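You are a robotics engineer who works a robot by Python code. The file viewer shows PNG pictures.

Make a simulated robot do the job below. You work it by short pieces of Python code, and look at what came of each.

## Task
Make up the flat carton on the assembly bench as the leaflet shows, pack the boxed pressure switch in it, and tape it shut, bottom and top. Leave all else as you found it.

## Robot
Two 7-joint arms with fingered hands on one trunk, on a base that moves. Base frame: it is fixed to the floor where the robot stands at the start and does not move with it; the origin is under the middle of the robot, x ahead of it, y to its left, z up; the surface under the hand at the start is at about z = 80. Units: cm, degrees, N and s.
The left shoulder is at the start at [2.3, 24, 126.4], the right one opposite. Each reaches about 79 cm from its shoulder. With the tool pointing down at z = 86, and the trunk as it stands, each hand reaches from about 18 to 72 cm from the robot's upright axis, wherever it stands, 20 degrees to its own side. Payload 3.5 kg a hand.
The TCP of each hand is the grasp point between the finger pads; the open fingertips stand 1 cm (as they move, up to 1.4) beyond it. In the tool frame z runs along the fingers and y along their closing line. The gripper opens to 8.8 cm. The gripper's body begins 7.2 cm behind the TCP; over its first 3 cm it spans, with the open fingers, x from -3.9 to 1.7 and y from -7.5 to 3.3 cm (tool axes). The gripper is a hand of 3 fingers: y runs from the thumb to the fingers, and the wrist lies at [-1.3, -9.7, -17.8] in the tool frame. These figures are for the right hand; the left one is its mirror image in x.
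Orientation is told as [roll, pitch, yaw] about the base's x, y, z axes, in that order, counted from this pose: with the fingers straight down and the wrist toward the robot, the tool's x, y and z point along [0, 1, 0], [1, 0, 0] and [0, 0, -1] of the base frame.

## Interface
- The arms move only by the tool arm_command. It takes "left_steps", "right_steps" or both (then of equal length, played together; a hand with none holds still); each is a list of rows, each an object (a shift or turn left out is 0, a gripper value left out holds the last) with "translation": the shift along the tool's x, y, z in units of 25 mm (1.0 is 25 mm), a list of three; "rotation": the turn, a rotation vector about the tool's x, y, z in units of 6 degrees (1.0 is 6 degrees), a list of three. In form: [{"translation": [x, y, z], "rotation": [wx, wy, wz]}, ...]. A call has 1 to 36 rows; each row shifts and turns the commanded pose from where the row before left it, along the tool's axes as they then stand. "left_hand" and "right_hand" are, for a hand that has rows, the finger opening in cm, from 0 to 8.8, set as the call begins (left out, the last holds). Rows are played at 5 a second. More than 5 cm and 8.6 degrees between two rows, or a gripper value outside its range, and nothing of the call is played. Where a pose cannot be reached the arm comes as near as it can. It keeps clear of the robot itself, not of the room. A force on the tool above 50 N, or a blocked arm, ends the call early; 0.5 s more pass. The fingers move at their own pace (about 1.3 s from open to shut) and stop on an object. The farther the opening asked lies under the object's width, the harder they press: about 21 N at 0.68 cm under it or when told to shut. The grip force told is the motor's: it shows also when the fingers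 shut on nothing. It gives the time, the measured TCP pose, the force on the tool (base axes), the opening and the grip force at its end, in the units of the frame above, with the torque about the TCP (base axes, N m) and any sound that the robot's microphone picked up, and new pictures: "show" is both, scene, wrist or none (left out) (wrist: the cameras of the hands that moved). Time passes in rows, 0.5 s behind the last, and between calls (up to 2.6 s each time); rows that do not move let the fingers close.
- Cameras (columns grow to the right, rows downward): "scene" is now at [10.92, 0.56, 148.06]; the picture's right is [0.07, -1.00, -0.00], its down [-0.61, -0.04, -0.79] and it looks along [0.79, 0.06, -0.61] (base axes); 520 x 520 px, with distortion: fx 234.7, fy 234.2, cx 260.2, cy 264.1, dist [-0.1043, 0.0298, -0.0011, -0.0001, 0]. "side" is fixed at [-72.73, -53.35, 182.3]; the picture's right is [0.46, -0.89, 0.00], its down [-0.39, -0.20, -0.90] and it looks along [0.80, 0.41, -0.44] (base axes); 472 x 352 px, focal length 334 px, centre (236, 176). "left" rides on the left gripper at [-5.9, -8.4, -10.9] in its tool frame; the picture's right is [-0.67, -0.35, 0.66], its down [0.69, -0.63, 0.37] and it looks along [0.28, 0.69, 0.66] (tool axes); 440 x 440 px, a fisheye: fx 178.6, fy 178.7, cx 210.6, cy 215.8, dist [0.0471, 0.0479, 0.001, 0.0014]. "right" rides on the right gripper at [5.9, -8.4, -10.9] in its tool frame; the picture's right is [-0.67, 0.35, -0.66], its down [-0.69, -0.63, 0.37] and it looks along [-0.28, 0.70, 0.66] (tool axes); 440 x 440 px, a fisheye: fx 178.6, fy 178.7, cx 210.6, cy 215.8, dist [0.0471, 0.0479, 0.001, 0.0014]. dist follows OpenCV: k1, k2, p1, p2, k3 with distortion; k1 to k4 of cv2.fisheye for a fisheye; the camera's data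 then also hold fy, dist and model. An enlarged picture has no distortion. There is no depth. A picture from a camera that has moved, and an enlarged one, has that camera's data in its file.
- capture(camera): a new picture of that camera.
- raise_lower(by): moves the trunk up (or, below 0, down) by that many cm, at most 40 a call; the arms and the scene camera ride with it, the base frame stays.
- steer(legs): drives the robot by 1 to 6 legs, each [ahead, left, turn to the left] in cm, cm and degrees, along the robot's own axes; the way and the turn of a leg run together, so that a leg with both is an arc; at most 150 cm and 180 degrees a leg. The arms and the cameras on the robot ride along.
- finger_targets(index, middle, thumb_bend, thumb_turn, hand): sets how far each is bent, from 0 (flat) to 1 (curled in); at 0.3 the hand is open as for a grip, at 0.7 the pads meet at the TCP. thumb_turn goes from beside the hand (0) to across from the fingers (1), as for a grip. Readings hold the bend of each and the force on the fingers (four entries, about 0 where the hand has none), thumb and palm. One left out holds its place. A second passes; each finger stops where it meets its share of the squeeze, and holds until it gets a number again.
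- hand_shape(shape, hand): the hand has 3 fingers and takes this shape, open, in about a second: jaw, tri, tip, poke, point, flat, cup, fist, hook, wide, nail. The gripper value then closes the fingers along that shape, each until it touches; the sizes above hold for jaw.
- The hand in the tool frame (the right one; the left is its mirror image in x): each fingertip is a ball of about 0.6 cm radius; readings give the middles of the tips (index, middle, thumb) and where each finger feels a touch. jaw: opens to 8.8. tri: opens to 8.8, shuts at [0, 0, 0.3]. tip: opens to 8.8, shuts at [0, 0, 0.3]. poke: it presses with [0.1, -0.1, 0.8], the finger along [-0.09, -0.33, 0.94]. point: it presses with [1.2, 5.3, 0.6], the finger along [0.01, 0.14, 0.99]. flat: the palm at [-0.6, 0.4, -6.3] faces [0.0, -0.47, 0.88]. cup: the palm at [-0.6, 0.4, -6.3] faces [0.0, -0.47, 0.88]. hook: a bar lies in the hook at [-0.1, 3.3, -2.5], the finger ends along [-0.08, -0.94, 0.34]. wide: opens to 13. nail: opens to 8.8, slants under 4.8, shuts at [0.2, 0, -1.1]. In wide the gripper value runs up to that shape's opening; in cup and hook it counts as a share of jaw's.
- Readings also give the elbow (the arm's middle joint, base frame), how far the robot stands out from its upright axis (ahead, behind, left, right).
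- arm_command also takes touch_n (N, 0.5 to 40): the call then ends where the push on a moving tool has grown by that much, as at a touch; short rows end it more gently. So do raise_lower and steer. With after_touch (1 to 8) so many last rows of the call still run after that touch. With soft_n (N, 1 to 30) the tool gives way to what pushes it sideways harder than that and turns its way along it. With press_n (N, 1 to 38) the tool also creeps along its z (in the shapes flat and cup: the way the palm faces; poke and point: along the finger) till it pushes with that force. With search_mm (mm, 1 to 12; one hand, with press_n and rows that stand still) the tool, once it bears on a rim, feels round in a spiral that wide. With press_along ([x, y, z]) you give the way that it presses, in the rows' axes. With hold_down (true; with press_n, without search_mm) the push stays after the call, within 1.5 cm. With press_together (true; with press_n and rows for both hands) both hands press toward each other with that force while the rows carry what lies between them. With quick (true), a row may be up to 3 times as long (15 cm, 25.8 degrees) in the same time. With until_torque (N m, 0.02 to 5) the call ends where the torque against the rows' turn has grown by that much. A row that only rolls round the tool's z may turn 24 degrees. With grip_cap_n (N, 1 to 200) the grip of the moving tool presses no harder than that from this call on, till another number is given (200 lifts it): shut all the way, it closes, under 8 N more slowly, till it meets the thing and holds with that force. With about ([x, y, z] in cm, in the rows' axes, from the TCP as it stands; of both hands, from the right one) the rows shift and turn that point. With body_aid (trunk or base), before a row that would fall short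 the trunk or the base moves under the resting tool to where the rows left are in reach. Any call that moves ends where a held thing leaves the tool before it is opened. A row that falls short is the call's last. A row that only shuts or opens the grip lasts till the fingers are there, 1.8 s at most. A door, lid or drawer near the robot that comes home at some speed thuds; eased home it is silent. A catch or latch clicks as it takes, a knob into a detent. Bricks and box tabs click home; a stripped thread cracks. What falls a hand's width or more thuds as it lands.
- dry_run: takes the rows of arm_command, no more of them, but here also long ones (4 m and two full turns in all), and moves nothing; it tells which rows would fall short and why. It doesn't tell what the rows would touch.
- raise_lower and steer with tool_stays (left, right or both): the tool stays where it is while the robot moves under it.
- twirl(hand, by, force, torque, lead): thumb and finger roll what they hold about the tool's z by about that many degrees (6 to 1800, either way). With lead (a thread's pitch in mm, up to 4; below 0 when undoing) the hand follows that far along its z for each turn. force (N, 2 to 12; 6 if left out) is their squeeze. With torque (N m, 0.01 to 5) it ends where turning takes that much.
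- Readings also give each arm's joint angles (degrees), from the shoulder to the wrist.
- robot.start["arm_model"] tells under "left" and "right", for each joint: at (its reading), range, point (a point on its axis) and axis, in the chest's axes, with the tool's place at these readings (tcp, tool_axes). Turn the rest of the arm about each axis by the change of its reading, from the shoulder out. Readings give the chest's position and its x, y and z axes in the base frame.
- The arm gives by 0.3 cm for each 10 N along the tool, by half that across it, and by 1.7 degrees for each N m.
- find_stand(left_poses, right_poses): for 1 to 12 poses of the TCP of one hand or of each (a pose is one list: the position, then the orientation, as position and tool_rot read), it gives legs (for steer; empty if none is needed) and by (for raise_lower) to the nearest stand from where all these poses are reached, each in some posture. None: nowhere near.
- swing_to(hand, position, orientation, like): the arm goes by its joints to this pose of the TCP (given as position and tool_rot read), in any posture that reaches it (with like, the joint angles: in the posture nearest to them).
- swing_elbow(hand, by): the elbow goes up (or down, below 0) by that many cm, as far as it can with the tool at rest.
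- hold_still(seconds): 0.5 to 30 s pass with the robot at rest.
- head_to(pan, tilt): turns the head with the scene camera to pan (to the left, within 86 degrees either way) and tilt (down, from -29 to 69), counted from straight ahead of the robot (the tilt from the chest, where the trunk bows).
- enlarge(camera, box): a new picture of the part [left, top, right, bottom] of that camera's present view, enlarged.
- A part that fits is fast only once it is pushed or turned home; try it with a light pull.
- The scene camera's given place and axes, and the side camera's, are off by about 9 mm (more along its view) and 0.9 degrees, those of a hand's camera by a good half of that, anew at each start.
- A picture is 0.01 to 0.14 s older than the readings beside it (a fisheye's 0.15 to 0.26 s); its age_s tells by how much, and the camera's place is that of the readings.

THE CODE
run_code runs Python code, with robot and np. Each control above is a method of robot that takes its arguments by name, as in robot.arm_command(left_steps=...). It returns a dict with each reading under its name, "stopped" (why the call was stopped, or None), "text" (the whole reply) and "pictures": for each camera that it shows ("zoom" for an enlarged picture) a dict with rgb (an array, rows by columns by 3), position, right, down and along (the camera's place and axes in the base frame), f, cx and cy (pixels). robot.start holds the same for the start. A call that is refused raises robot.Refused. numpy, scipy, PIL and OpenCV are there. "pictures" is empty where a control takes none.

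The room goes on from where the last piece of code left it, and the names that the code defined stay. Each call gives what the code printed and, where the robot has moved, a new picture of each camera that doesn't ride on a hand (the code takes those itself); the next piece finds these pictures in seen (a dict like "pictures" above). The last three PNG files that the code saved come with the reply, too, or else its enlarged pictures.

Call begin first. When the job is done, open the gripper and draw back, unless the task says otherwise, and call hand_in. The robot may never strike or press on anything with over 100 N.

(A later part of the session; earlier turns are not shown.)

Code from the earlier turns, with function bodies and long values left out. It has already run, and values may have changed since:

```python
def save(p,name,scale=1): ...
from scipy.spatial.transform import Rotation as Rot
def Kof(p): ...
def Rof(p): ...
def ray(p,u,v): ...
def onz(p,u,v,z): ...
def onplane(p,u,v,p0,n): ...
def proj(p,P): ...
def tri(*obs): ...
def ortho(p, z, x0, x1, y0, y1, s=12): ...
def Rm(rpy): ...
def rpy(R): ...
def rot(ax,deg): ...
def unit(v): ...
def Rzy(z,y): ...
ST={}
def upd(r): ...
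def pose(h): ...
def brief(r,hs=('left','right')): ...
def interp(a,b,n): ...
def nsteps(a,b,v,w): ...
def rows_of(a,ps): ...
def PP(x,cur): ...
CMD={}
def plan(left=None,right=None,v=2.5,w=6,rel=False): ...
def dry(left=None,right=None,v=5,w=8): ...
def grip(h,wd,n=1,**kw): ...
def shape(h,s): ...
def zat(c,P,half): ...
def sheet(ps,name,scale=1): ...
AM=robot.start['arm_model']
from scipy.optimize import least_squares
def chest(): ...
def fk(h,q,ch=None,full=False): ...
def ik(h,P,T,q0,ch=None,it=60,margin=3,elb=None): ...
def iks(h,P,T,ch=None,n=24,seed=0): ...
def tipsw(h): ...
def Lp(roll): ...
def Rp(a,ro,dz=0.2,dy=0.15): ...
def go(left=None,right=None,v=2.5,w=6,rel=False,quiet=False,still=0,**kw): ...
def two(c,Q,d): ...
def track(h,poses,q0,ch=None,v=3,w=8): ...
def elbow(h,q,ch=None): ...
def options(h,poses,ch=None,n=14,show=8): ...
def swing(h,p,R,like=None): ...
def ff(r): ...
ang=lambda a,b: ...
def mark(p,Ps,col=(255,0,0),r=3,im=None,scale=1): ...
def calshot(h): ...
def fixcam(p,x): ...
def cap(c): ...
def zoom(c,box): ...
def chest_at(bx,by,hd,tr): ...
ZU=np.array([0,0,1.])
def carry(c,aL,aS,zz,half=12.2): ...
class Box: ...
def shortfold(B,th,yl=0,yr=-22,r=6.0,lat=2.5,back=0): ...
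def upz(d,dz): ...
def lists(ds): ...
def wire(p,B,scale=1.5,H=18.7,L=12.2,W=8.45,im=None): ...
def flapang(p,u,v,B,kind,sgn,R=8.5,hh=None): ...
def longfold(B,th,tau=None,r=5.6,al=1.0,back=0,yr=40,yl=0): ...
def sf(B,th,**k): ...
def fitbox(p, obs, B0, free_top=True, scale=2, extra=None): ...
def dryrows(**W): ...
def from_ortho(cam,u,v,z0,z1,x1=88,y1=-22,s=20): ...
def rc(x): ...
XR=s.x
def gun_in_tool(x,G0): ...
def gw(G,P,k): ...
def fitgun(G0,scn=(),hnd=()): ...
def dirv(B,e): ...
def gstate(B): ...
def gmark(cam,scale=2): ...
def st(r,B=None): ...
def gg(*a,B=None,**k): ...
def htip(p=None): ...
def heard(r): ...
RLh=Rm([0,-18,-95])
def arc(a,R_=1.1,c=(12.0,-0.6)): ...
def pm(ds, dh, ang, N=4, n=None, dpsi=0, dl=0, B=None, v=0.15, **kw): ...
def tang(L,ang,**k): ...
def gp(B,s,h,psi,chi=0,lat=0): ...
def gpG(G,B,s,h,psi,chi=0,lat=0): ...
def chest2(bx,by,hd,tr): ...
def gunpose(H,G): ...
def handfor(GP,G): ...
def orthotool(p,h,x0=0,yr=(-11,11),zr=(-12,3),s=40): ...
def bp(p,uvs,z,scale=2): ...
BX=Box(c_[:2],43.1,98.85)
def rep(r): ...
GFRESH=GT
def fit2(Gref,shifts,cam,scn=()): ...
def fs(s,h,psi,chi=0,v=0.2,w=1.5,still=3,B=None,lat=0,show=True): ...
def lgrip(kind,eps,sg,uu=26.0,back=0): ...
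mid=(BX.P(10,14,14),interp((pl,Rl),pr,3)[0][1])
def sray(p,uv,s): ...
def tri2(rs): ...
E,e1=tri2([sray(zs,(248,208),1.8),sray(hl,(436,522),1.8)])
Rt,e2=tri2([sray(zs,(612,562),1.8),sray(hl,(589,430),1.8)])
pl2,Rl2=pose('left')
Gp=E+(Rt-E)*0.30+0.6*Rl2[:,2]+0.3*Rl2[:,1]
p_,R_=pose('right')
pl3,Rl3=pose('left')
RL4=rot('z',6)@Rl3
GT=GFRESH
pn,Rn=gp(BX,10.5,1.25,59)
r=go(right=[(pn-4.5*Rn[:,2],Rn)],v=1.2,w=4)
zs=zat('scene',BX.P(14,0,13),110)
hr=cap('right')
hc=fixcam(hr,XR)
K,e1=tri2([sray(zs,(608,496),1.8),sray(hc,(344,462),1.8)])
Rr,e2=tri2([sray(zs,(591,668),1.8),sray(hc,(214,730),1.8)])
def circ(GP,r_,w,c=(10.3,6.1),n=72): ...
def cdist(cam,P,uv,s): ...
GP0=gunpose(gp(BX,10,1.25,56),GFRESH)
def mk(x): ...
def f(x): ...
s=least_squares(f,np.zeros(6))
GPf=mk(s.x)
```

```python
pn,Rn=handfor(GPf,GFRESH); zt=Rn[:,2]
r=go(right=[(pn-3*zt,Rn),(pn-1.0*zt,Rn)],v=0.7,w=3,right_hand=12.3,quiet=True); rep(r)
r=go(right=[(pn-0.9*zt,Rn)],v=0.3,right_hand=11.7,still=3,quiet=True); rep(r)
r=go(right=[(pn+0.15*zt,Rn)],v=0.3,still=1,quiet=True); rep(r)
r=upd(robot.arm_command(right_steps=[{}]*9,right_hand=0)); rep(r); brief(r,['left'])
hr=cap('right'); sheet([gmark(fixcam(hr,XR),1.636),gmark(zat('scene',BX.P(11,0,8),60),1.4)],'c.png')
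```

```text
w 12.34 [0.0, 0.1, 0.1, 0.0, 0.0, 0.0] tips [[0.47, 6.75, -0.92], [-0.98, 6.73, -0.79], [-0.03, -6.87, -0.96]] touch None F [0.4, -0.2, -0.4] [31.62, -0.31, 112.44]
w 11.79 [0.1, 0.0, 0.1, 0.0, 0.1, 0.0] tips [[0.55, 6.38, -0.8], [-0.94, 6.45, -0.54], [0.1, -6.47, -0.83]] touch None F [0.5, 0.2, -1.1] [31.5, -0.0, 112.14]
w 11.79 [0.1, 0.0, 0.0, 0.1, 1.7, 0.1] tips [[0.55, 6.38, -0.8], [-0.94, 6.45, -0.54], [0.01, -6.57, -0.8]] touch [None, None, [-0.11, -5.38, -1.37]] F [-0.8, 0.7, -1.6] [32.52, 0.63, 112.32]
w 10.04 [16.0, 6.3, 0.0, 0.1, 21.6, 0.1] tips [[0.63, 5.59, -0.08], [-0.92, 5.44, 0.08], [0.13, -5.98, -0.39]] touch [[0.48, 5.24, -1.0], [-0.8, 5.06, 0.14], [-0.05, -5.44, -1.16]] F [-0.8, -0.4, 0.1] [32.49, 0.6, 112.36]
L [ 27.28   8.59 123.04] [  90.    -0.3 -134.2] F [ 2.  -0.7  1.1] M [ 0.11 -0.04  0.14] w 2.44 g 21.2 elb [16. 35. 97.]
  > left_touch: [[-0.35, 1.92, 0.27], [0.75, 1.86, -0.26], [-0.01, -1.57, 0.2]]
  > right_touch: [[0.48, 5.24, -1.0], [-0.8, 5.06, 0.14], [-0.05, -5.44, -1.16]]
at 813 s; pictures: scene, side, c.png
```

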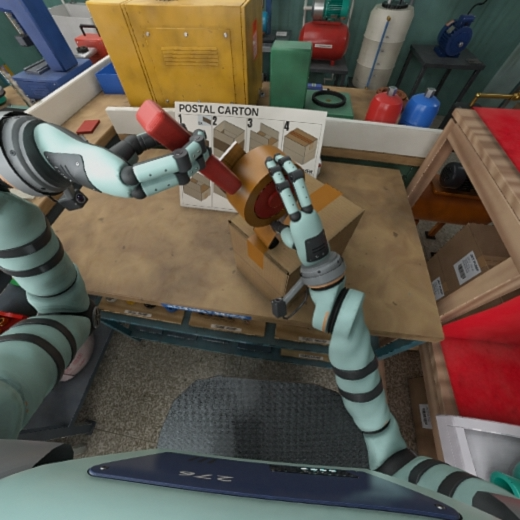

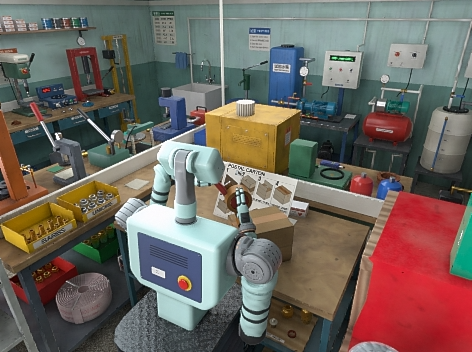

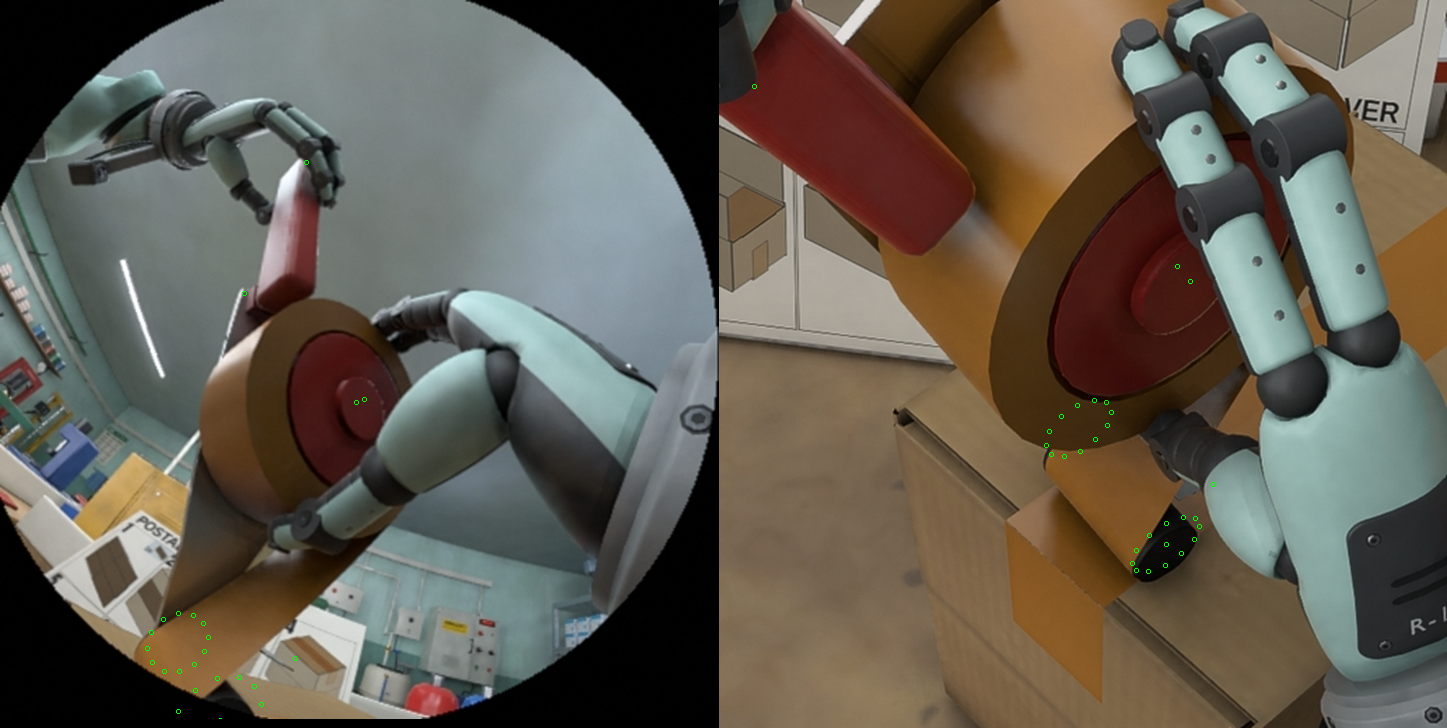

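```python
CMD.clear(); pl4,Rl4=pose('left')
r=upd(robot.arm_command(left_steps=[{}]*3,left_hand=8.5))
back=(pl4-6.5*Rl4[:,2],Rl4)
r=go(left=[back,(back[0]+7*BX.n,Rl4),mid],v=2.5,w=6,quiet=True)
r=go(left=[(BX.P(4,7.5,4),RLh),(BX.P(4,6.4,1.6),RLh)],v=2,w=6,left_hand=0,quiet=True)
r=go(left=[(BX.P(4,6.4,0.3),RLh)],v=0.5,still=2,quiet=True); st(r); rep(r)
r=fs(9.8,1.35,55,v=0.3,w=2.5)
zs=zat('scene',BX.P(11,0,6),65); hr=cap('right'); sheet([gmark(fixcam(hr,XR),1.636),gmark(zs,1.4)],'c.png'); sheet([gmark(zat('left',BX.P(11,0,0.5),70),1.7)],'b.png')
```

```text
L [ 23.32  12.19 122.77] [  89.2    0.7 -135.7] F [-0.6  0.3  0.4] M [-0.02 -0.01 -0.03] w 8.05 g 0.2 elb [  1.  53. 114.]
  > left hand out of reach, approached as far as the arm can: row 3 (row 3: joint 4, 5 at its end (1 is at the shoulder); short by 1.1 cm and 2.0 degrees)
  > right_touch: [[0.65, 5.16, -0.87], [-0.77, 5.01, 0.23], [0.03, -5.53, -1.16]]
  !! off target left 22.62 61.1
STOPPED: stopped in row 11 (right hand): the held thing left the tool; the commanded pose is now the measured one
L [ 34.86   6.99 111.42] [  41.3  -17.9 -117.1] F [ 0.1 -0.4 -0.1] M [ 0.02 -0.03  0.  ] w 4.66 g 0.0 elb [ 15.  47. 118.]
  > heard: snap
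gun [ 9.4   0.13  1.51 56.21] F t,n,z [ 0.32 -1.12  5.2 ] M [0.02 0.04 0.  ] L [ 3.11 -0.04 11.2 ] touch None elb [ -3. -23.  88.]
w 0.0 [0.0, 0.0, 0.0, 0.0, 0.0, 0.0] tips [[0.43, -0.6, 0.0], [-0.83, 0.45, 0.35], [-0.11, 0.51, -0.12]] touch None F [-1.0, -0.6, 0.9] [32.53, 0.57, 112.24]
cmd [ 9.8   1.35 55.  ] at [ 9.78  0.02  1.31 55.36] Ft,n,z [-0.3  0.1  4.5] Mn -0.02 L [ 3.6 11. ] w 0.0
at 829 s; pictures: scene, side, c.png, b.png
```

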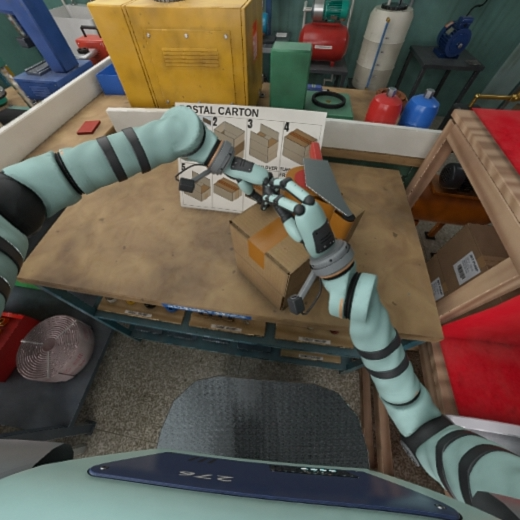

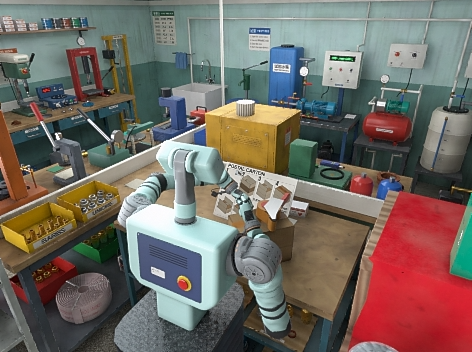

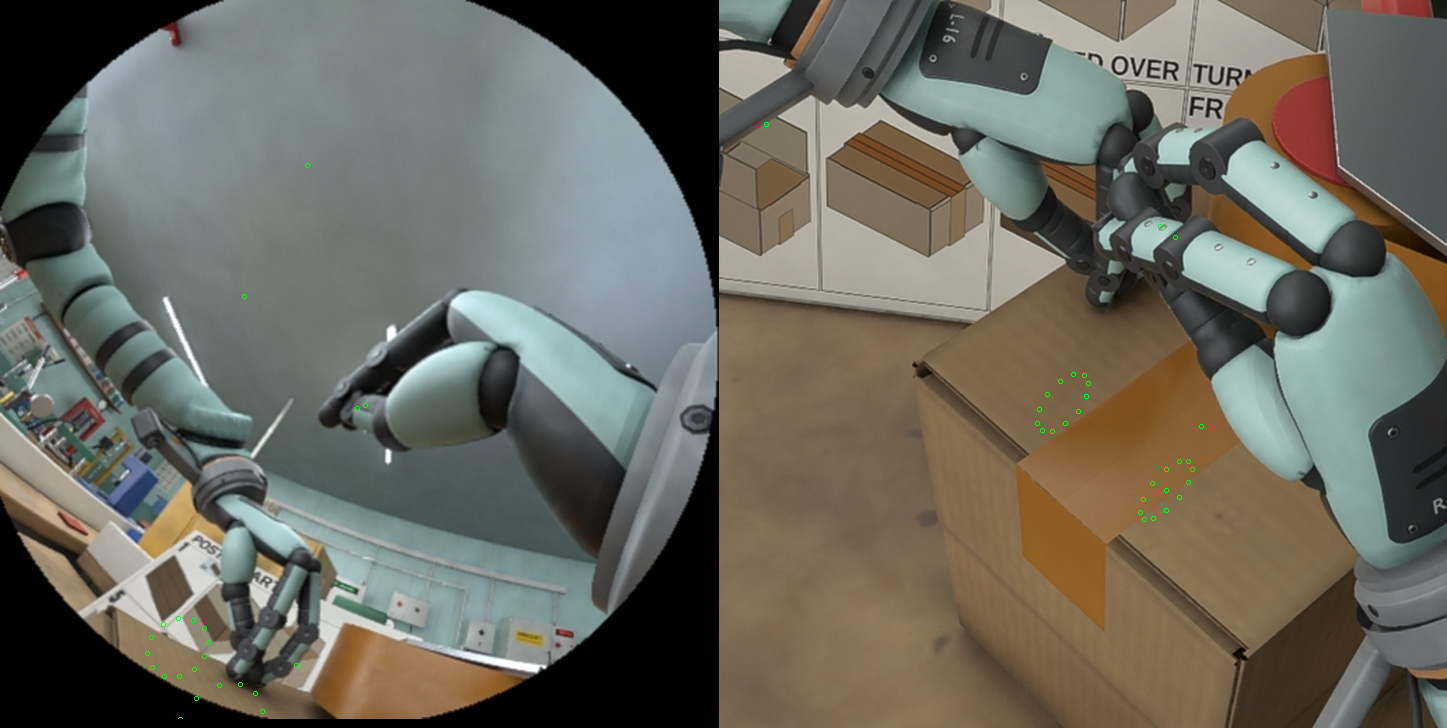

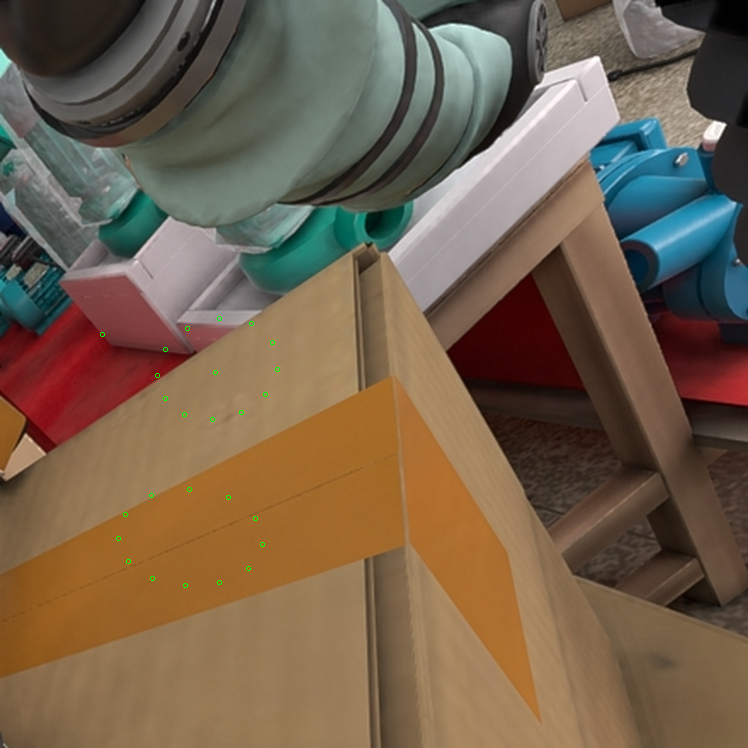

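```python
z1=zat('scene',BX.P(-7,3,4),60); z2=zat('side',BX.P(-7,3,4),35)
sheet([z1,z2],'a.png',1.8)
sheet([cap('left'),cap('right')],'b.png',1.8)
print(pose('left'),pose('right'),ST['left_joint angles'],ST['left_elbow'])
```

```text
(array([42.81,  2.03, 99.64]), array([[ 1.  , -0.08, -0.03],
       [-0.09, -0.95, -0.31],
       [-0.  ,  0.31, -0.95]])) (array([ 32.67,   0.99, 112.12]), array([[-0.73, -0.05,  0.68],
       [ 0.68,  0.04,  0.73],
       [-0.06,  1.  ,  0.01]])) [76.1, 46.9, -66.4, 82.4, 145.8, -62.1, -45.7] [24.72, 36.42, 115.34]
at 829 s; pictures: a.png, b.png
```

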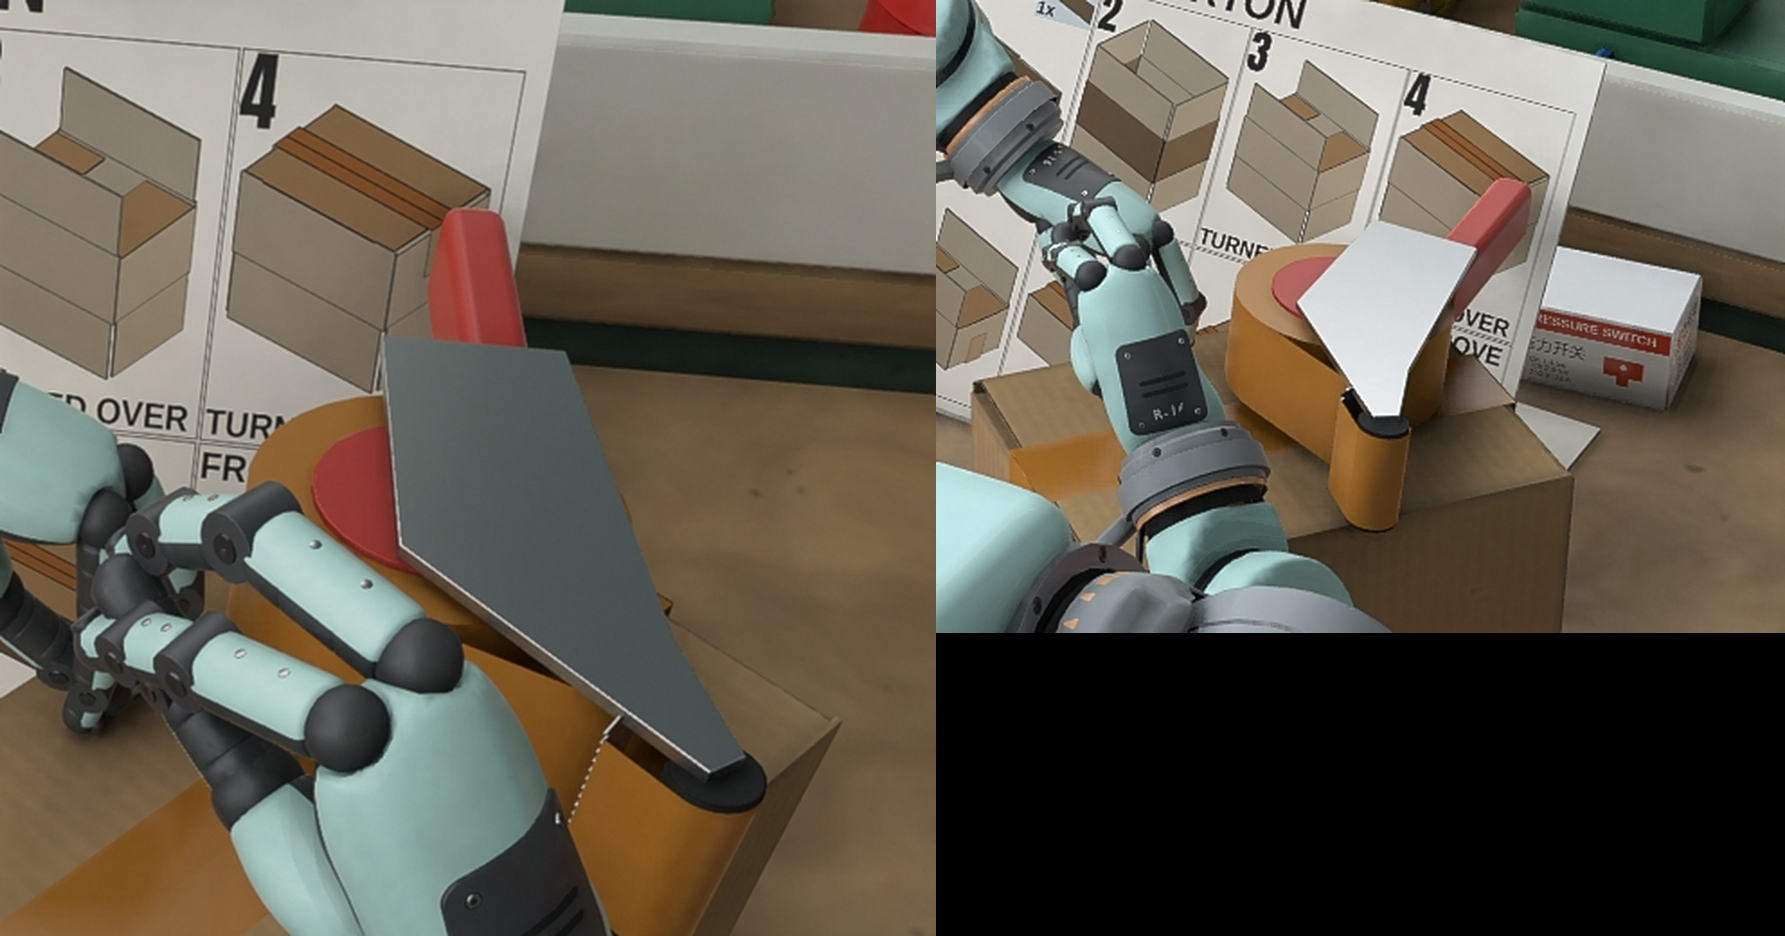

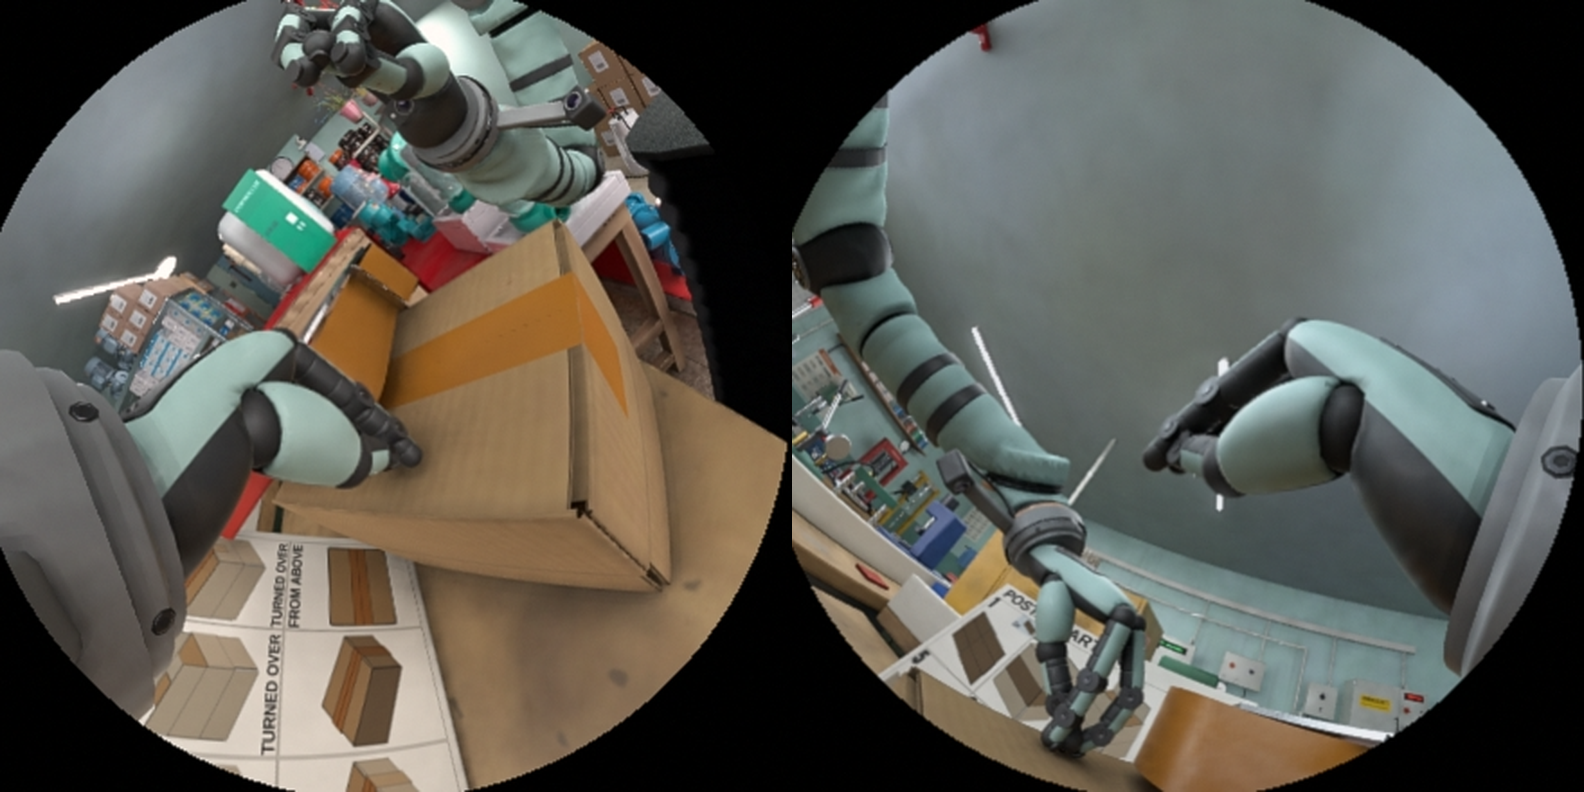

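```python
class Bad(Exception): pass
def mv(*a,check=True,**k):
    if check:
        kk={x:k[x] for x in ('left','right') if x in k}
        rw,cur=plan(kk.get('left'),kk.get('right'),k.get('v',2.5),k.get('w',6),k.get('rel',False))
        if len(next(iter(rw.values())))>36: rw,cur=plan(kk.get('left'),kk.get('right'),6,15,k.get('rel',False))
        d=robot.dry_run(**{h+'_steps':rw[h][:36] for h in rw})
        if 'every row' not in d['text']: raise Bad('dry run: '+d['text'][:400])
    k.setdefault('quiet',True); r=go(*a,**k)
    if r['bad'] and not ('touch_n' in k and 'as was asked' in (r['stopped'] or '')): raise Bad(r['stopped'] or 'short')
    if heard(r): print(heard(r))
    return r
CMD.clear(); p_,R_=pose('right')
r=mv(right=[(p_-5*BX.n+[0,0,3],R_),(np.array([36,-22,116.]),Rm([0,-70,50])),(np.array([48,-27,116.]),Rm([0,-35,60]))],v=2,w=5,right_hand=6); brief(r)
r=shape('right','jaw')
z1=zat('scene',BX.P(-7,3,4),60); z2=zat('side',BX.P(-7,3,4),35); z3=fixcam(cap('right'),XR)
sheet([z1,z2],'a.png',1.8); sheet([z3],'b.png',2)
```

```text
L [42.97  1.84 99.5 ] [  0.  -18.1 -95.1] F [-2.6  2.6 10.6] M [0.04 0.1  0.  ] w 0.01 g 21.2 elb [ 25.  37. 115.]
R [ 47.98 -26.92 116.14] [ -0.4 -35.1  60. ] F [ 0.4 -1.2  0. ] M [ 0.01  0.   -0.02] w 6.12 g 0.1 elb [ 13. -51. 116.]
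  > left_touch: [[-0.45, -0.18, 0.07], -, -]
at 836 s; pictures: scene, side, a.png, b.png
```

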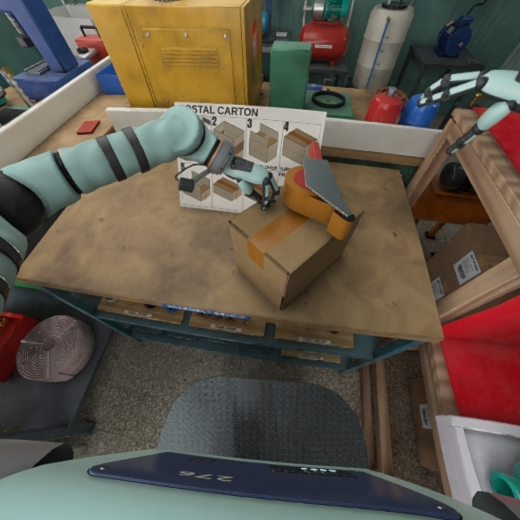

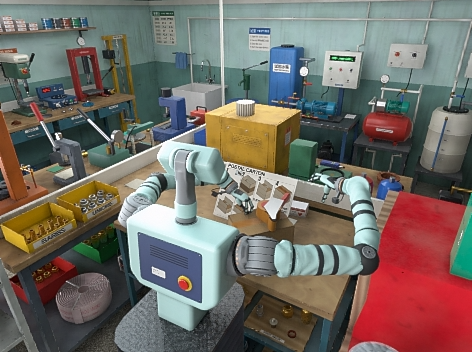

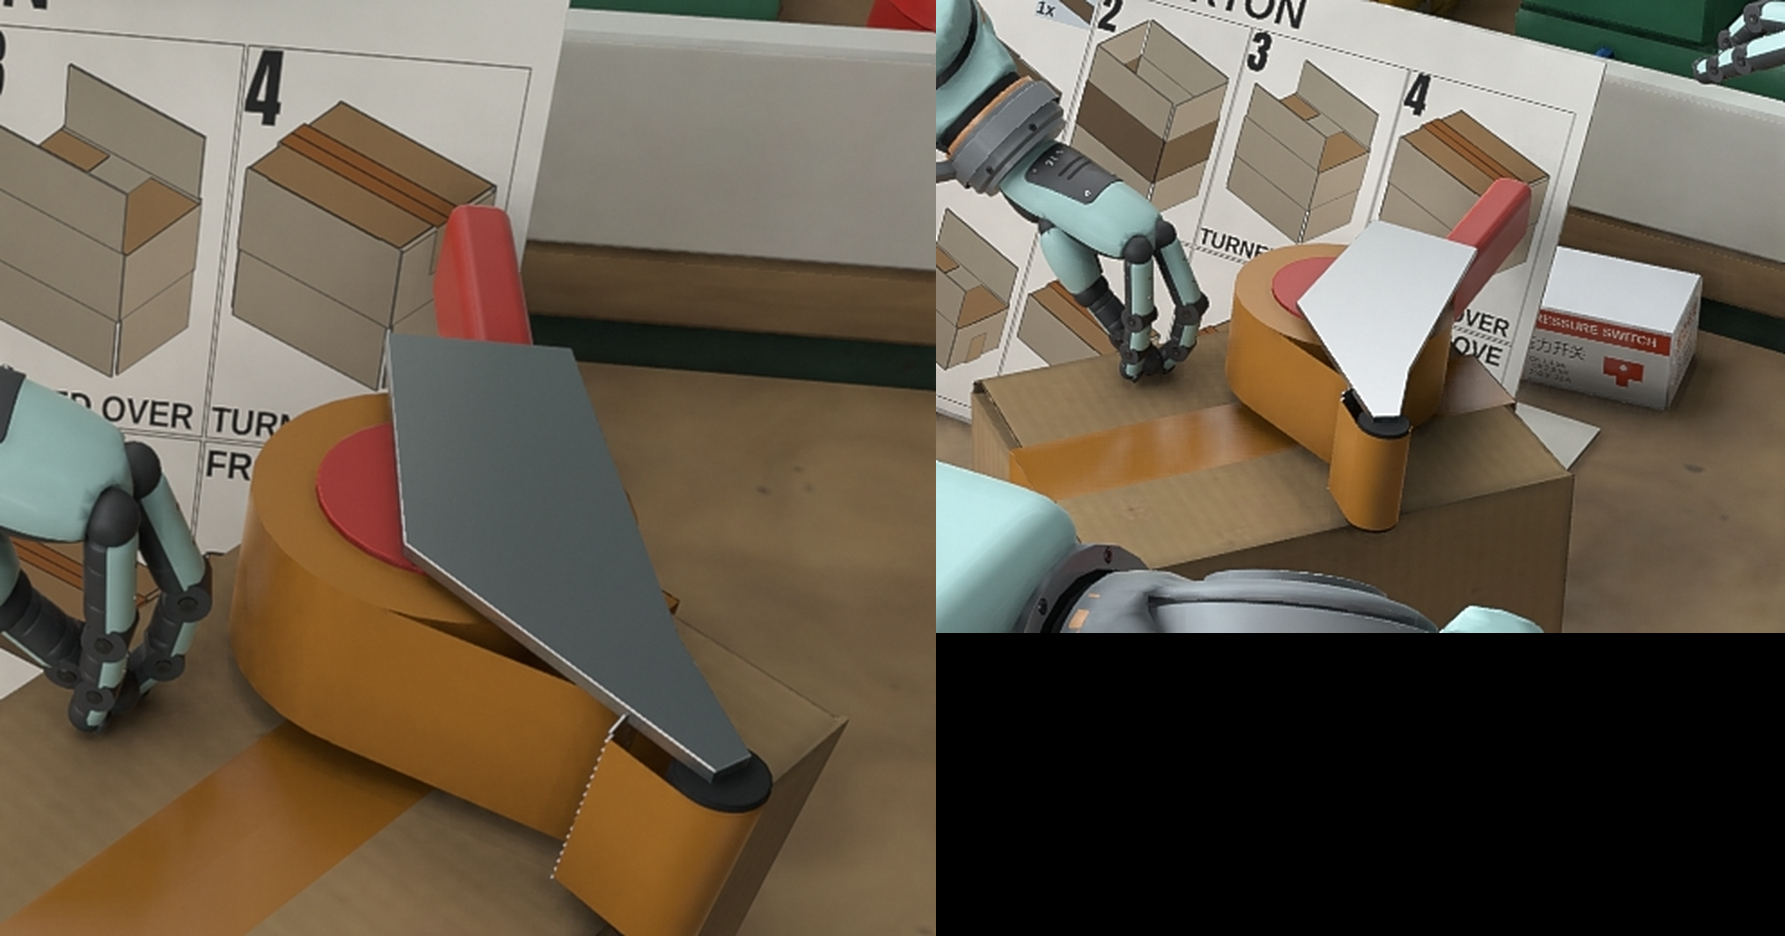

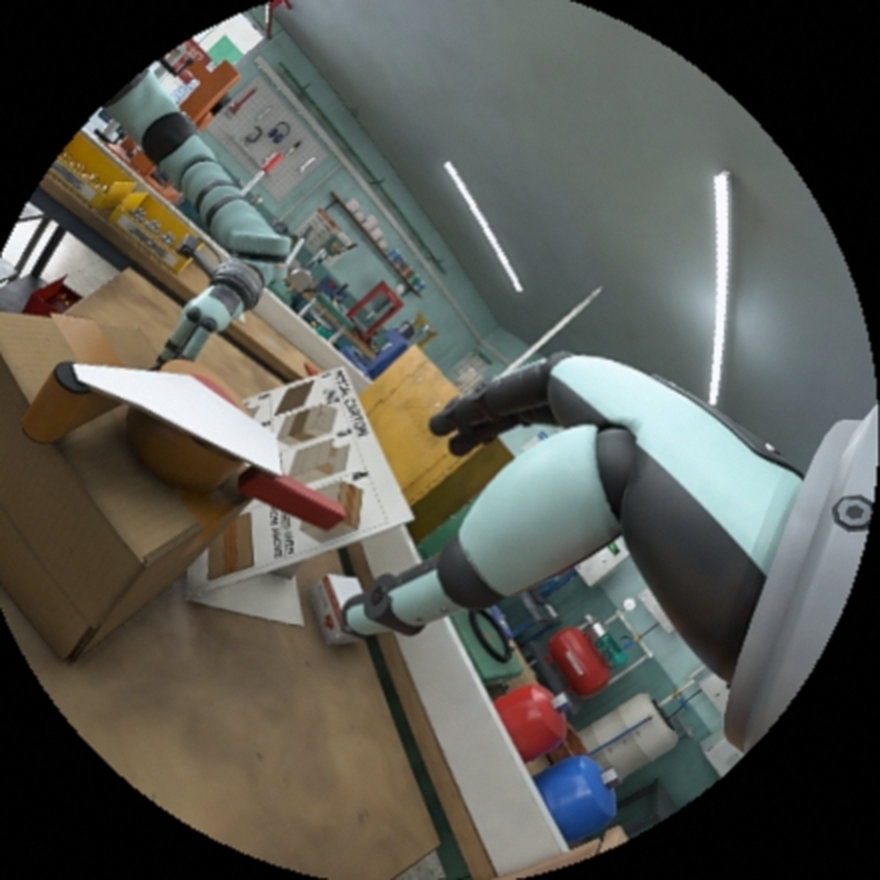

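```python
A_,e=tri2([sray(z1,(573,348),1.8),sray(z3,(280,473),2)]); print('plate corner',A_,e)
T_,e=tri2([sray(z1,(733,766),1.8),sray(z3,(76,371),2)]); print('tip',T_,e,BX.loc(T_))
E_,e=tri2([sray(z1,(478,209),1.8),sray(z3,(345,511),2)]); print('handle end top',E_,e)
for z in (104.9,105.1): print(z,bp(z1,[(573,348),(388,333),(407,542),(733,766)],z,1.8))
print(bp(z1,[(449,208),(508,210),(468,343),(531,345)],103.6,1.8))
```

```text
plate corner [ 53.91 -11.44 103.98] [0.03, 0.03]
tip [ 36.07 -13.53 105.25] [0.11, 0.11] [-1.69 -9.57  6.4 ]
handle end top [ 65.67  -9.68 101.44] [0.06, 0.06]
104.9 [[ 52.57 -11.12 104.9 ]
 [ 52.91  -5.76 104.9 ]
 [ 43.78  -6.08 104.9 ]
 [ 36.28 -13.7  104.9 ]]
105.1 [[ 52.27 -11.05 105.1 ]
 [ 52.61  -5.72 105.1 ]
 [ 43.53  -6.04 105.1 ]
 [ 36.08 -13.62 105.1 ]]
[[ 61.78  -8.12 103.6 ]
 [ 61.8  -10.03 103.6 ]
 [ 54.57  -8.42 103.6 ]
 [ 54.6  -10.32 103.6 ]]
at 836 s; pictures: none, as the robot has not moved
```

```python
def ev(a): return np.array([np.cos(np.radians(a)),np.sin(np.radians(a)),0])
def RH(phi,lam,sg=1): return Rzy(np.sin(np.radians(lam))*ev(phi)-np.cos(np.radians(lam))*ZU,sg*ev(phi+90))
A=lambda *x:np.array(x,float)
g0=A(62.2,-9.65,100.0)
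P1=[(g0-7*RH(0,37)[:,2],RH(0,37)),(g0,RH(0,37)),(A(58.8,-17.3,100.3),RH(-30,37)),(A(57.3,-16.5,109),RH(-30,58)),(A(54,-14.6,119),RH(-30,82)),(A(51,-12.9,124.5),RH(-30,88)),(A(50,-12.3,129),RH(-30,88)),(A(52,-32,129),RH(-30,88)),(A(52,-33,113),RH(-30,80))]
def show(h,ps,q0,ch):
    wv,Q=track(h,ps,q0,ch); lo,hi=np.array(AM[h]['range']).T
    print('worst',round(wv,1))
    for p_,q_ in zip(ps,Q): print('  ',np.round(p_[0]),np.round(q_),'elb',np.round(elbow(h,q_,ch)))
    return Q[-1]
q=show('right',[pose('right')]+P1,ST['right_joint angles'],chest())
P2=[P1[-1],(A(50,-33,113),RH(-30,40)),(A(48,-33,113),RH(-30,0)),(A(48,-33,113),RH(-100,0)),(A(48,-33,113),RH(10,0,-1)),(A(48,-33,113),RH(10,70,-1)),(A(48,-33,112),RH(10,45,-1))]
q=show('right',P2,q,chest2(-5,-1,0,0))
P3=[P2[-1],(A(36,-34,107),RH(10,45,-1)),(A(50,-31.5,101),RH(10,45,-1)),(A(58,-30,92),RH(10,40,-1)),(A(60,-29.7,83),RH(10,22,-1))]
q=show('right',P3,q,chest2(-6,-1,0,-14))
```

```text
worst 0.0
   [ 48. -27. 116.] [ 52.  72. -23.  87. 145. -63. -29.] elb [ 14. -50. 115.]
   [ 58. -10. 106.] [ 75.  42. -48.  74. 100. -63. -45.] elb [ 26. -36. 115.]
   [ 62. -10. 100.] [ 74.  32. -46.  55. 102. -60. -62.] elb [ 27. -32. 112.]
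   [ 59. -17. 100.] [ 70.  48. -55.  83.  68. -59.  -3.] elb [ 24. -39. 113.]
   [ 57. -16. 109.] [ 72.  52. -54.  99.  49. -68.   9.] elb [ 23. -41. 115.]
   [ 54. -15. 119.] [ 76.  52. -54. 113.  34. -82.  13.] elb [ 24. -40. 117.]
   [ 51. -13. 124.] [ 81.  52. -52. 118.  37. -91.  13.] elb [ 24. -39. 119.]
   [ 50. -12. 129.] [ 86.  51. -49. 117.  45. -95.  11.] elb [ 25. -39. 122.]
   [ 52. -32. 129.] [ 70.  84. -41. 115.  44. -53.  -6.] elb [ 12. -51. 123.]
   [ 52. -33. 113.] [ 49.  80. -41. 117.  23. -48.   7.] elb [ 11. -52. 117.]
worst 7.3
   [ 52. -33. 113.] [ 35.  73. -42. 116.   5. -46.  13.] elb [ 11. -52. 120.]
   [ 50. -33. 113.] [ 62.  84. -59. 109.  79. -43. -10.] elb [ 12. -52. 130.]
   [ 48. -33. 113.] [ 71.  76. -63.  81. 141. -75. -24.] elb [ 16. -49. 130.]
   [ 48. -33. 113.] [ 85.  81. -80. 106.  88. -72.  82.] elb [ 15. -49. 134.]
   [ 48. -33. 113.] [ 101.   61.  -99.   89.  119. -119.  166.] elb [ 23. -41. 137.]
   [ 48. -33. 113.] [  21.   43.  -18.  124.   17. -103.  169.] elb [ 10. -44. 106.]
   [ 48. -33. 112.] [  31.   34.  -10.  119.   44. -133.  158.] elb [ 15. -39. 106.]
worst 3.7
   [ 48. -33. 112.] [  62.    7.   19.  123.   35. -161.  131.] elb [ 27. -24.  96.]
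   [ 36. -34. 107.] [  61.   -9.   28.  141.   16. -161.  106.] elb [ 25. -16.  94.]
   [ 50. -32. 101.] [  42.   14.    5.  122.   30. -138.  138.] elb [ 20. -30.  89.]
   [ 58. -30.  92.] [  44.   21.   -7.   97.   23. -117.  142.] elb [ 21. -32.  90.]
   [ 60. -30.  83.] [  51.   19.  -12.   73.   25. -114.  138.] elb [ 24. -30.  92.]
at 836 s; pictures: none, as the robot has not moved
```

```python
q=show('right',[pose('right')]+P1,ST['right_joint angles'],chest())
P2=[P1[-1],(A(50,-33,113),RH(-30,40)),(A(48,-33,113),RH(-30,0)),(A(48,-33,113),RH(-100,0)),(A(48,-33,113),RH(32,0,-1)),(A(48,-33,113),RH(32,28,-1)),(A(48,-33,112),RH(32,0,-1)),(A(37,-34,107),RH(32,0,-1))]
q=show('right',P2,q,chest2(-6,-1,0,4))
P3=[P2[-1],(A(48,-27,102),RH(32,0,-1)),(A(56,-22,92),RH(32,5,-1)),(A(58,-21,83),RH(32,10,-1))]
for tr in (4,-5,-12):
    q1=show('right',P3,q,chest2(-6,-1,0,tr))
```

```text
worst 0.0
   [ 48. -27. 116.] [ 52.  72. -23.  87. 145. -63. -29.] elb [ 14. -50. 115.]
   [ 58. -10. 106.] [ 75.  42. -48.  74. 100. -63. -45.] elb [ 26. -36. 115.]
   [ 62. -10. 100.] [ 74.  32. -46.  55. 102. -60. -62.] elb [ 27. -32. 112.]
   [ 59. -17. 100.] [ 70.  48. -55.  83.  68. -59.  -3.] elb [ 24. -39. 113.]
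   [ 57. -16. 109.] [ 72.  52. -54.  99.  49. -68.   9.] elb [ 23. -41. 115.]
   [ 54. -15. 119.] [ 76.  52. -54. 113.  34. -82.  13.] elb [ 24. -40. 117.]
   [ 51. -13. 124.] [ 81.  52. -52. 118.  37. -91.  13.] elb [ 24. -39. 119.]
   [ 50. -12. 129.] [ 86.  51. -49. 117.  45. -95.  11.] elb [ 25. -39. 122.]
   [ 52. -32. 129.] [ 70.  84. -41. 115.  44. -53.  -6.] elb [ 12. -51. 123.]
   [ 52. -33. 113.] [ 49.  80. -41. 117.  23. -48.   7.] elb [ 11. -52. 117.]
worst 0.0
   [ 52. -33. 113.] [ 32.  67. -43. 111.  -3. -42.  14.] elb [ 10. -51. 121.]
   [ 50. -33. 113.] [ 61.  81. -64. 106.  72. -38.  -9.] elb [ 12. -51. 132.]
   [ 48. -33. 113.] [ 70.  74. -68.  78. 140. -69. -31.] elb [ 16. -49. 133.]
   [ 48. -33. 113.] [ 85.  79. -88. 104.  82. -65.  84.] elb [ 15. -49. 138.]
   [ 48. -33. 113.] [  94.   65.  -97.   96.   99. -102.  143.] elb [ 21. -43. 139.]
   [ 48. -33. 113.] [ 85.  79. -92. 113.  69. -79. 159.] elb [ 15. -49. 137.]
   [ 48. -33. 112.] [  94.   65.  -97.   96.   97. -100.  144.] elb [ 21. -43. 138.]
   [ 37. -34. 107.] [  90.   76. -103.  122.   89. -102.  162.] elb [ 17. -48. 138.]
worst 1.6
   [ 37. -34. 107.] [  90.   76. -103.  122.   89. -102.  162.] elb [ 17. -48. 138.]
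   [ 48. -27. 102.] [  86.   51. -100.   90.   90.  -97.  154.] elb [ 25. -39. 133.]
   [ 56. -22.  92.] [ 75.  26. -97.  50.  78. -79. 139.] elb [ 27. -29. 123.]
   [ 58. -21.  83.] [  66.   12. -101.   25.   70.  -58.  133.] elb [ 25. -23. 117.]
worst 0.0
   [ 37. -34. 107.] [ 103.   84. -100.  127.  105. -111.  158.] elb [ 14. -49. 133.]
   [ 48. -27. 102.] [  97.   58.  -98.   98.  101. -105.  154.] elb [ 24. -40. 129.]
   [ 56. -22.  92.] [ 86.  38. -96.  69.  86. -91. 146.] elb [ 28. -33. 121.]
   [ 58. -21.  83.] [ 77.  27. -97.  51.  74. -75. 143.] elb [ 28. -29. 114.]
worst 0.0
   [ 37. -34. 107.] [ 117.   90.  -96.  129.  120. -122.  159.] elb [ 14. -49. 128.]
   [ 48. -27. 102.] [ 109.   65.  -95.  104.  112. -115.  156.] elb [ 24. -42. 126.]
   [ 56. -22.  92.] [  96.   47.  -93.   82.   94. -101.  152.] elb [ 30. -35. 118.]
   [ 58. -21.  83.] [ 87.  39. -94.  72.  79. -88. 152.] elb [ 30. -33. 112.]
at 836 s; pictures: none, as the robot has not moved
```

```python
R37=RH(0,37)
r=mv(right=[(g0-10*R37[:,2]+[0,-3,2],R37),(g0-4.5*R37[:,2],R37)],v=1.8,w=5,right_hand=6.5); brief(r,['right'])
z1=zat('scene',g0,35); z3=fixcam(cap('right'),XR); z2=zat('side',g0,25)
hp=[g0+[dx,dy,dz-0.085*dx] for dx in (-7,0,3.4) for dy in (-1.3,1.3) for dz in (-1.7,1.7)]
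sheet([mark(z1,hp,scale=1.6,col=(0,255,0),r=2),mark(z3,hp,scale=2,col=(0,255,0),r=2)],'a.png'); sheet([mark(z2,hp,scale=2,col=(0,255,0),r=2)],'b.png')
```

```text
R [ 59.35  -9.77 103.74] [-36.9   0.2  90. ] F [-0.2  0.2  0.7] M [ 0.02 -0.01 -0.02] w 6.7 g 0.1 elb [ 26. -35. 113.]
  > left_touch: [[-0.5, -0.25, 0.07], -, -]
at 840 s; pictures: scene, side, a.png, b.png
```

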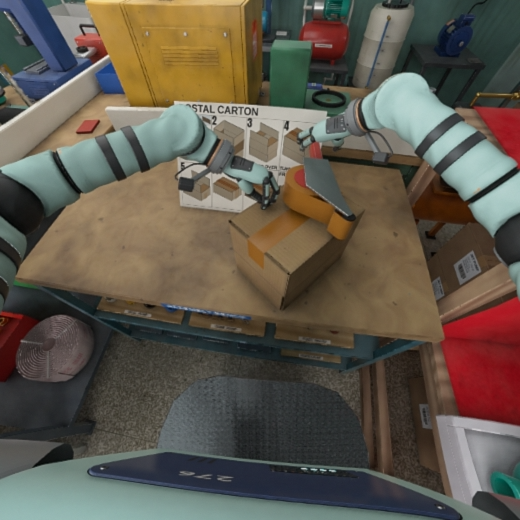

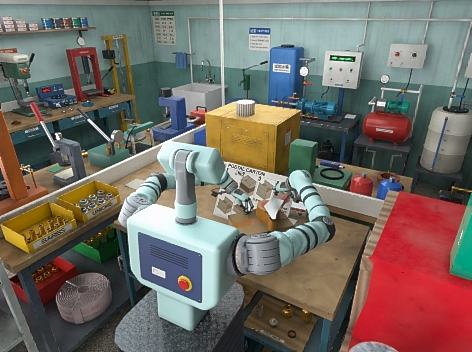

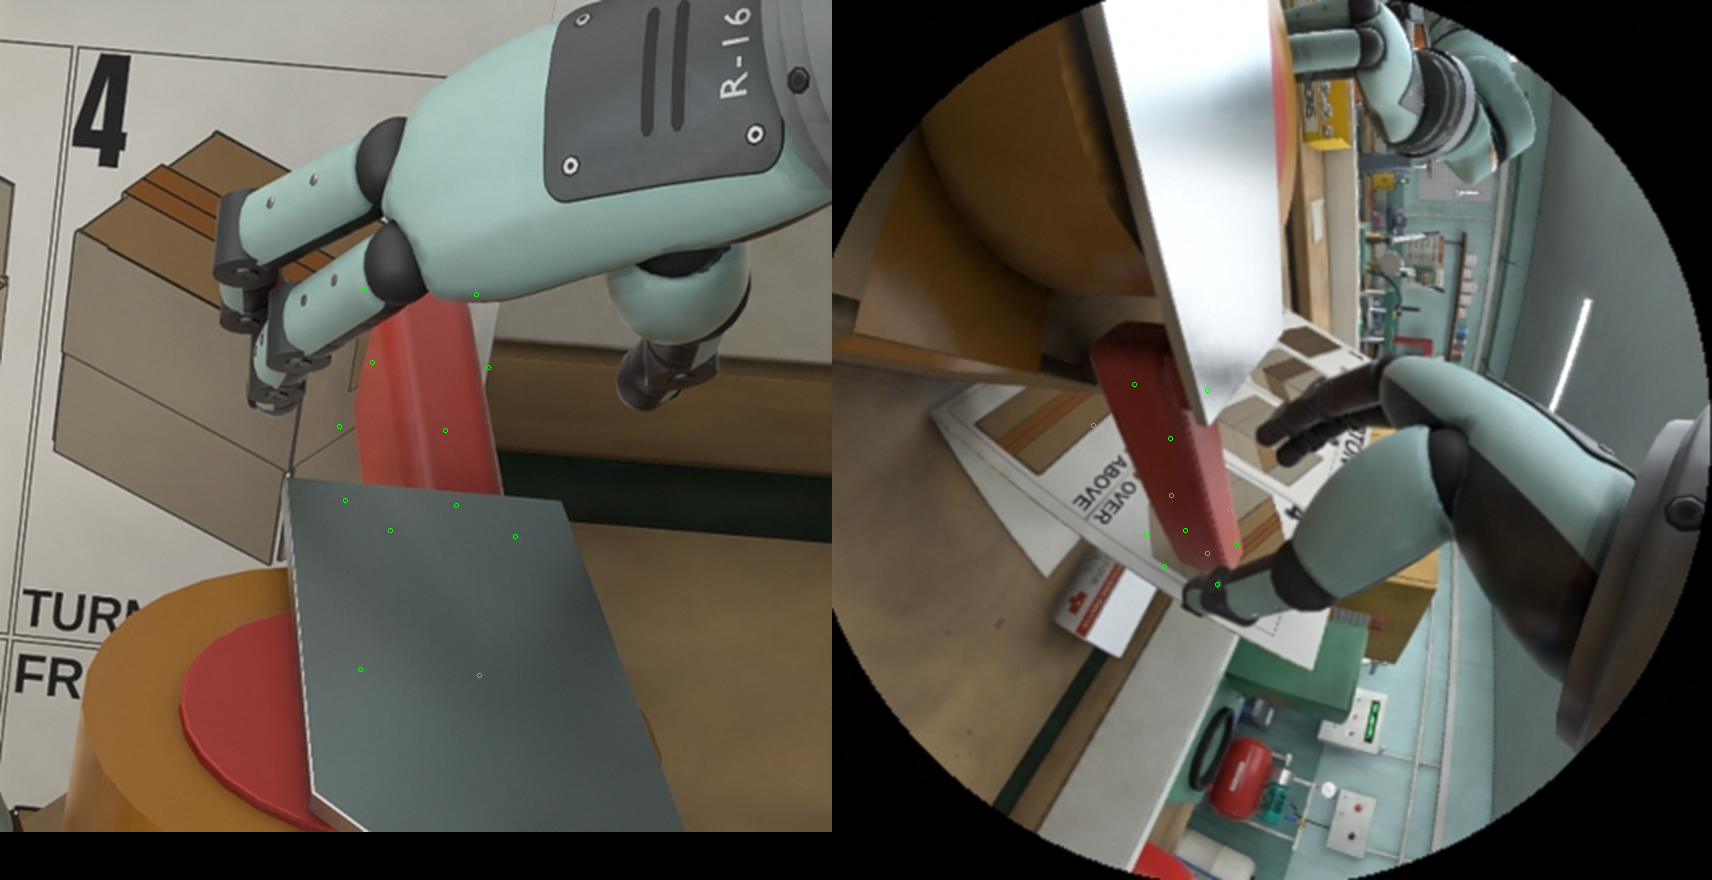

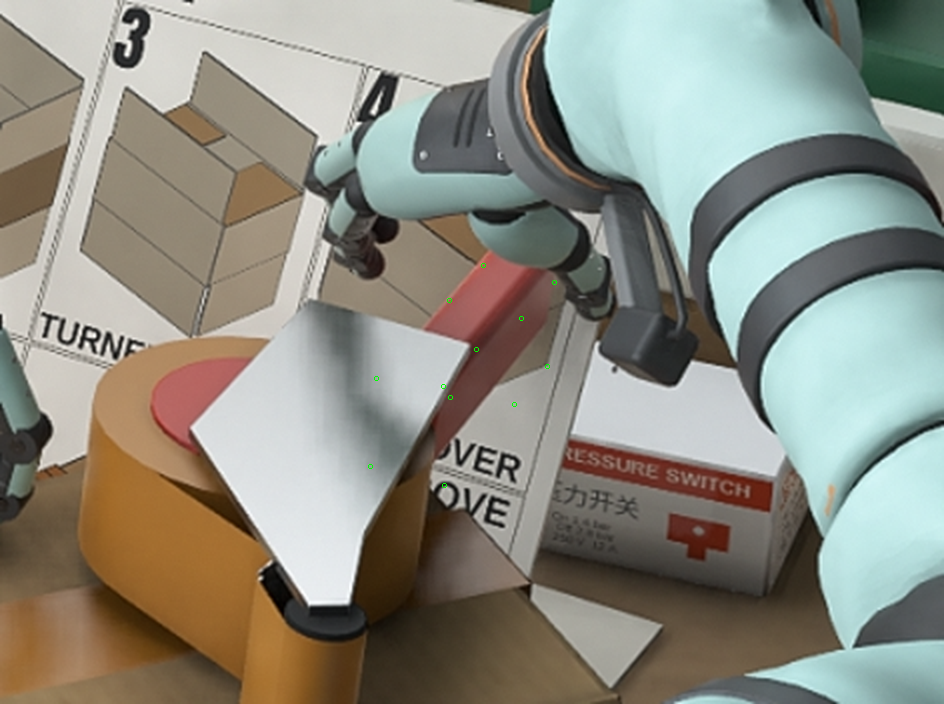

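```python
rays_=[sray(z3,uv,2) for uv in [(260,352),(298,455),(346,553),(386,425),(411,550)]]+[sray(z1,uv,1.6) for uv in [(356,400),(364,485),(468,305),(502,495)]]
def f(x):
    c=A(62.2,x[0],x[1]); u=A(1,x[4],x[5]); u/=np.linalg.norm(u); v=np.cross(ZU,u); v/=np.linalg.norm(v); w=np.cross(u,v); e=[]
    for o,d in rays_:
        P=o+np.arange(3,90,0.03)[:,None]*d-c; q=np.abs(np.c_[P@v,P@w])-[x[2]-0.5,x[3]-0.5]
        e.append((np.linalg.norm(np.maximum(q,0),axis=1)+np.minimum(q.max(1),0)-0.5).min())
    return np.r_[np.array(e)/0.08,(x[3]-1.7)/0.3,(x[2]-1.3)/0.3,(x[4]-0.01)/0.02,(x[5]+0.07)/0.02]
s=least_squares(f,[-9.65,100.5,1.3,1.7,0.01,-0.07],diff_step=None,x_scale=[1,1,1,1,.05,.05]); print(s.x,np.round(s.fun,1))
```

```text
[ -9.57 100.73   1.1    1.55   0.01  -0.07] [-0.6  0.8 -0.3 -0.  -0.  -0.2  0.2 -0.2  0.2 -0.5 -0.7  0.  -0.2]
at 840 s; pictures: none, as the robot has not moved
```

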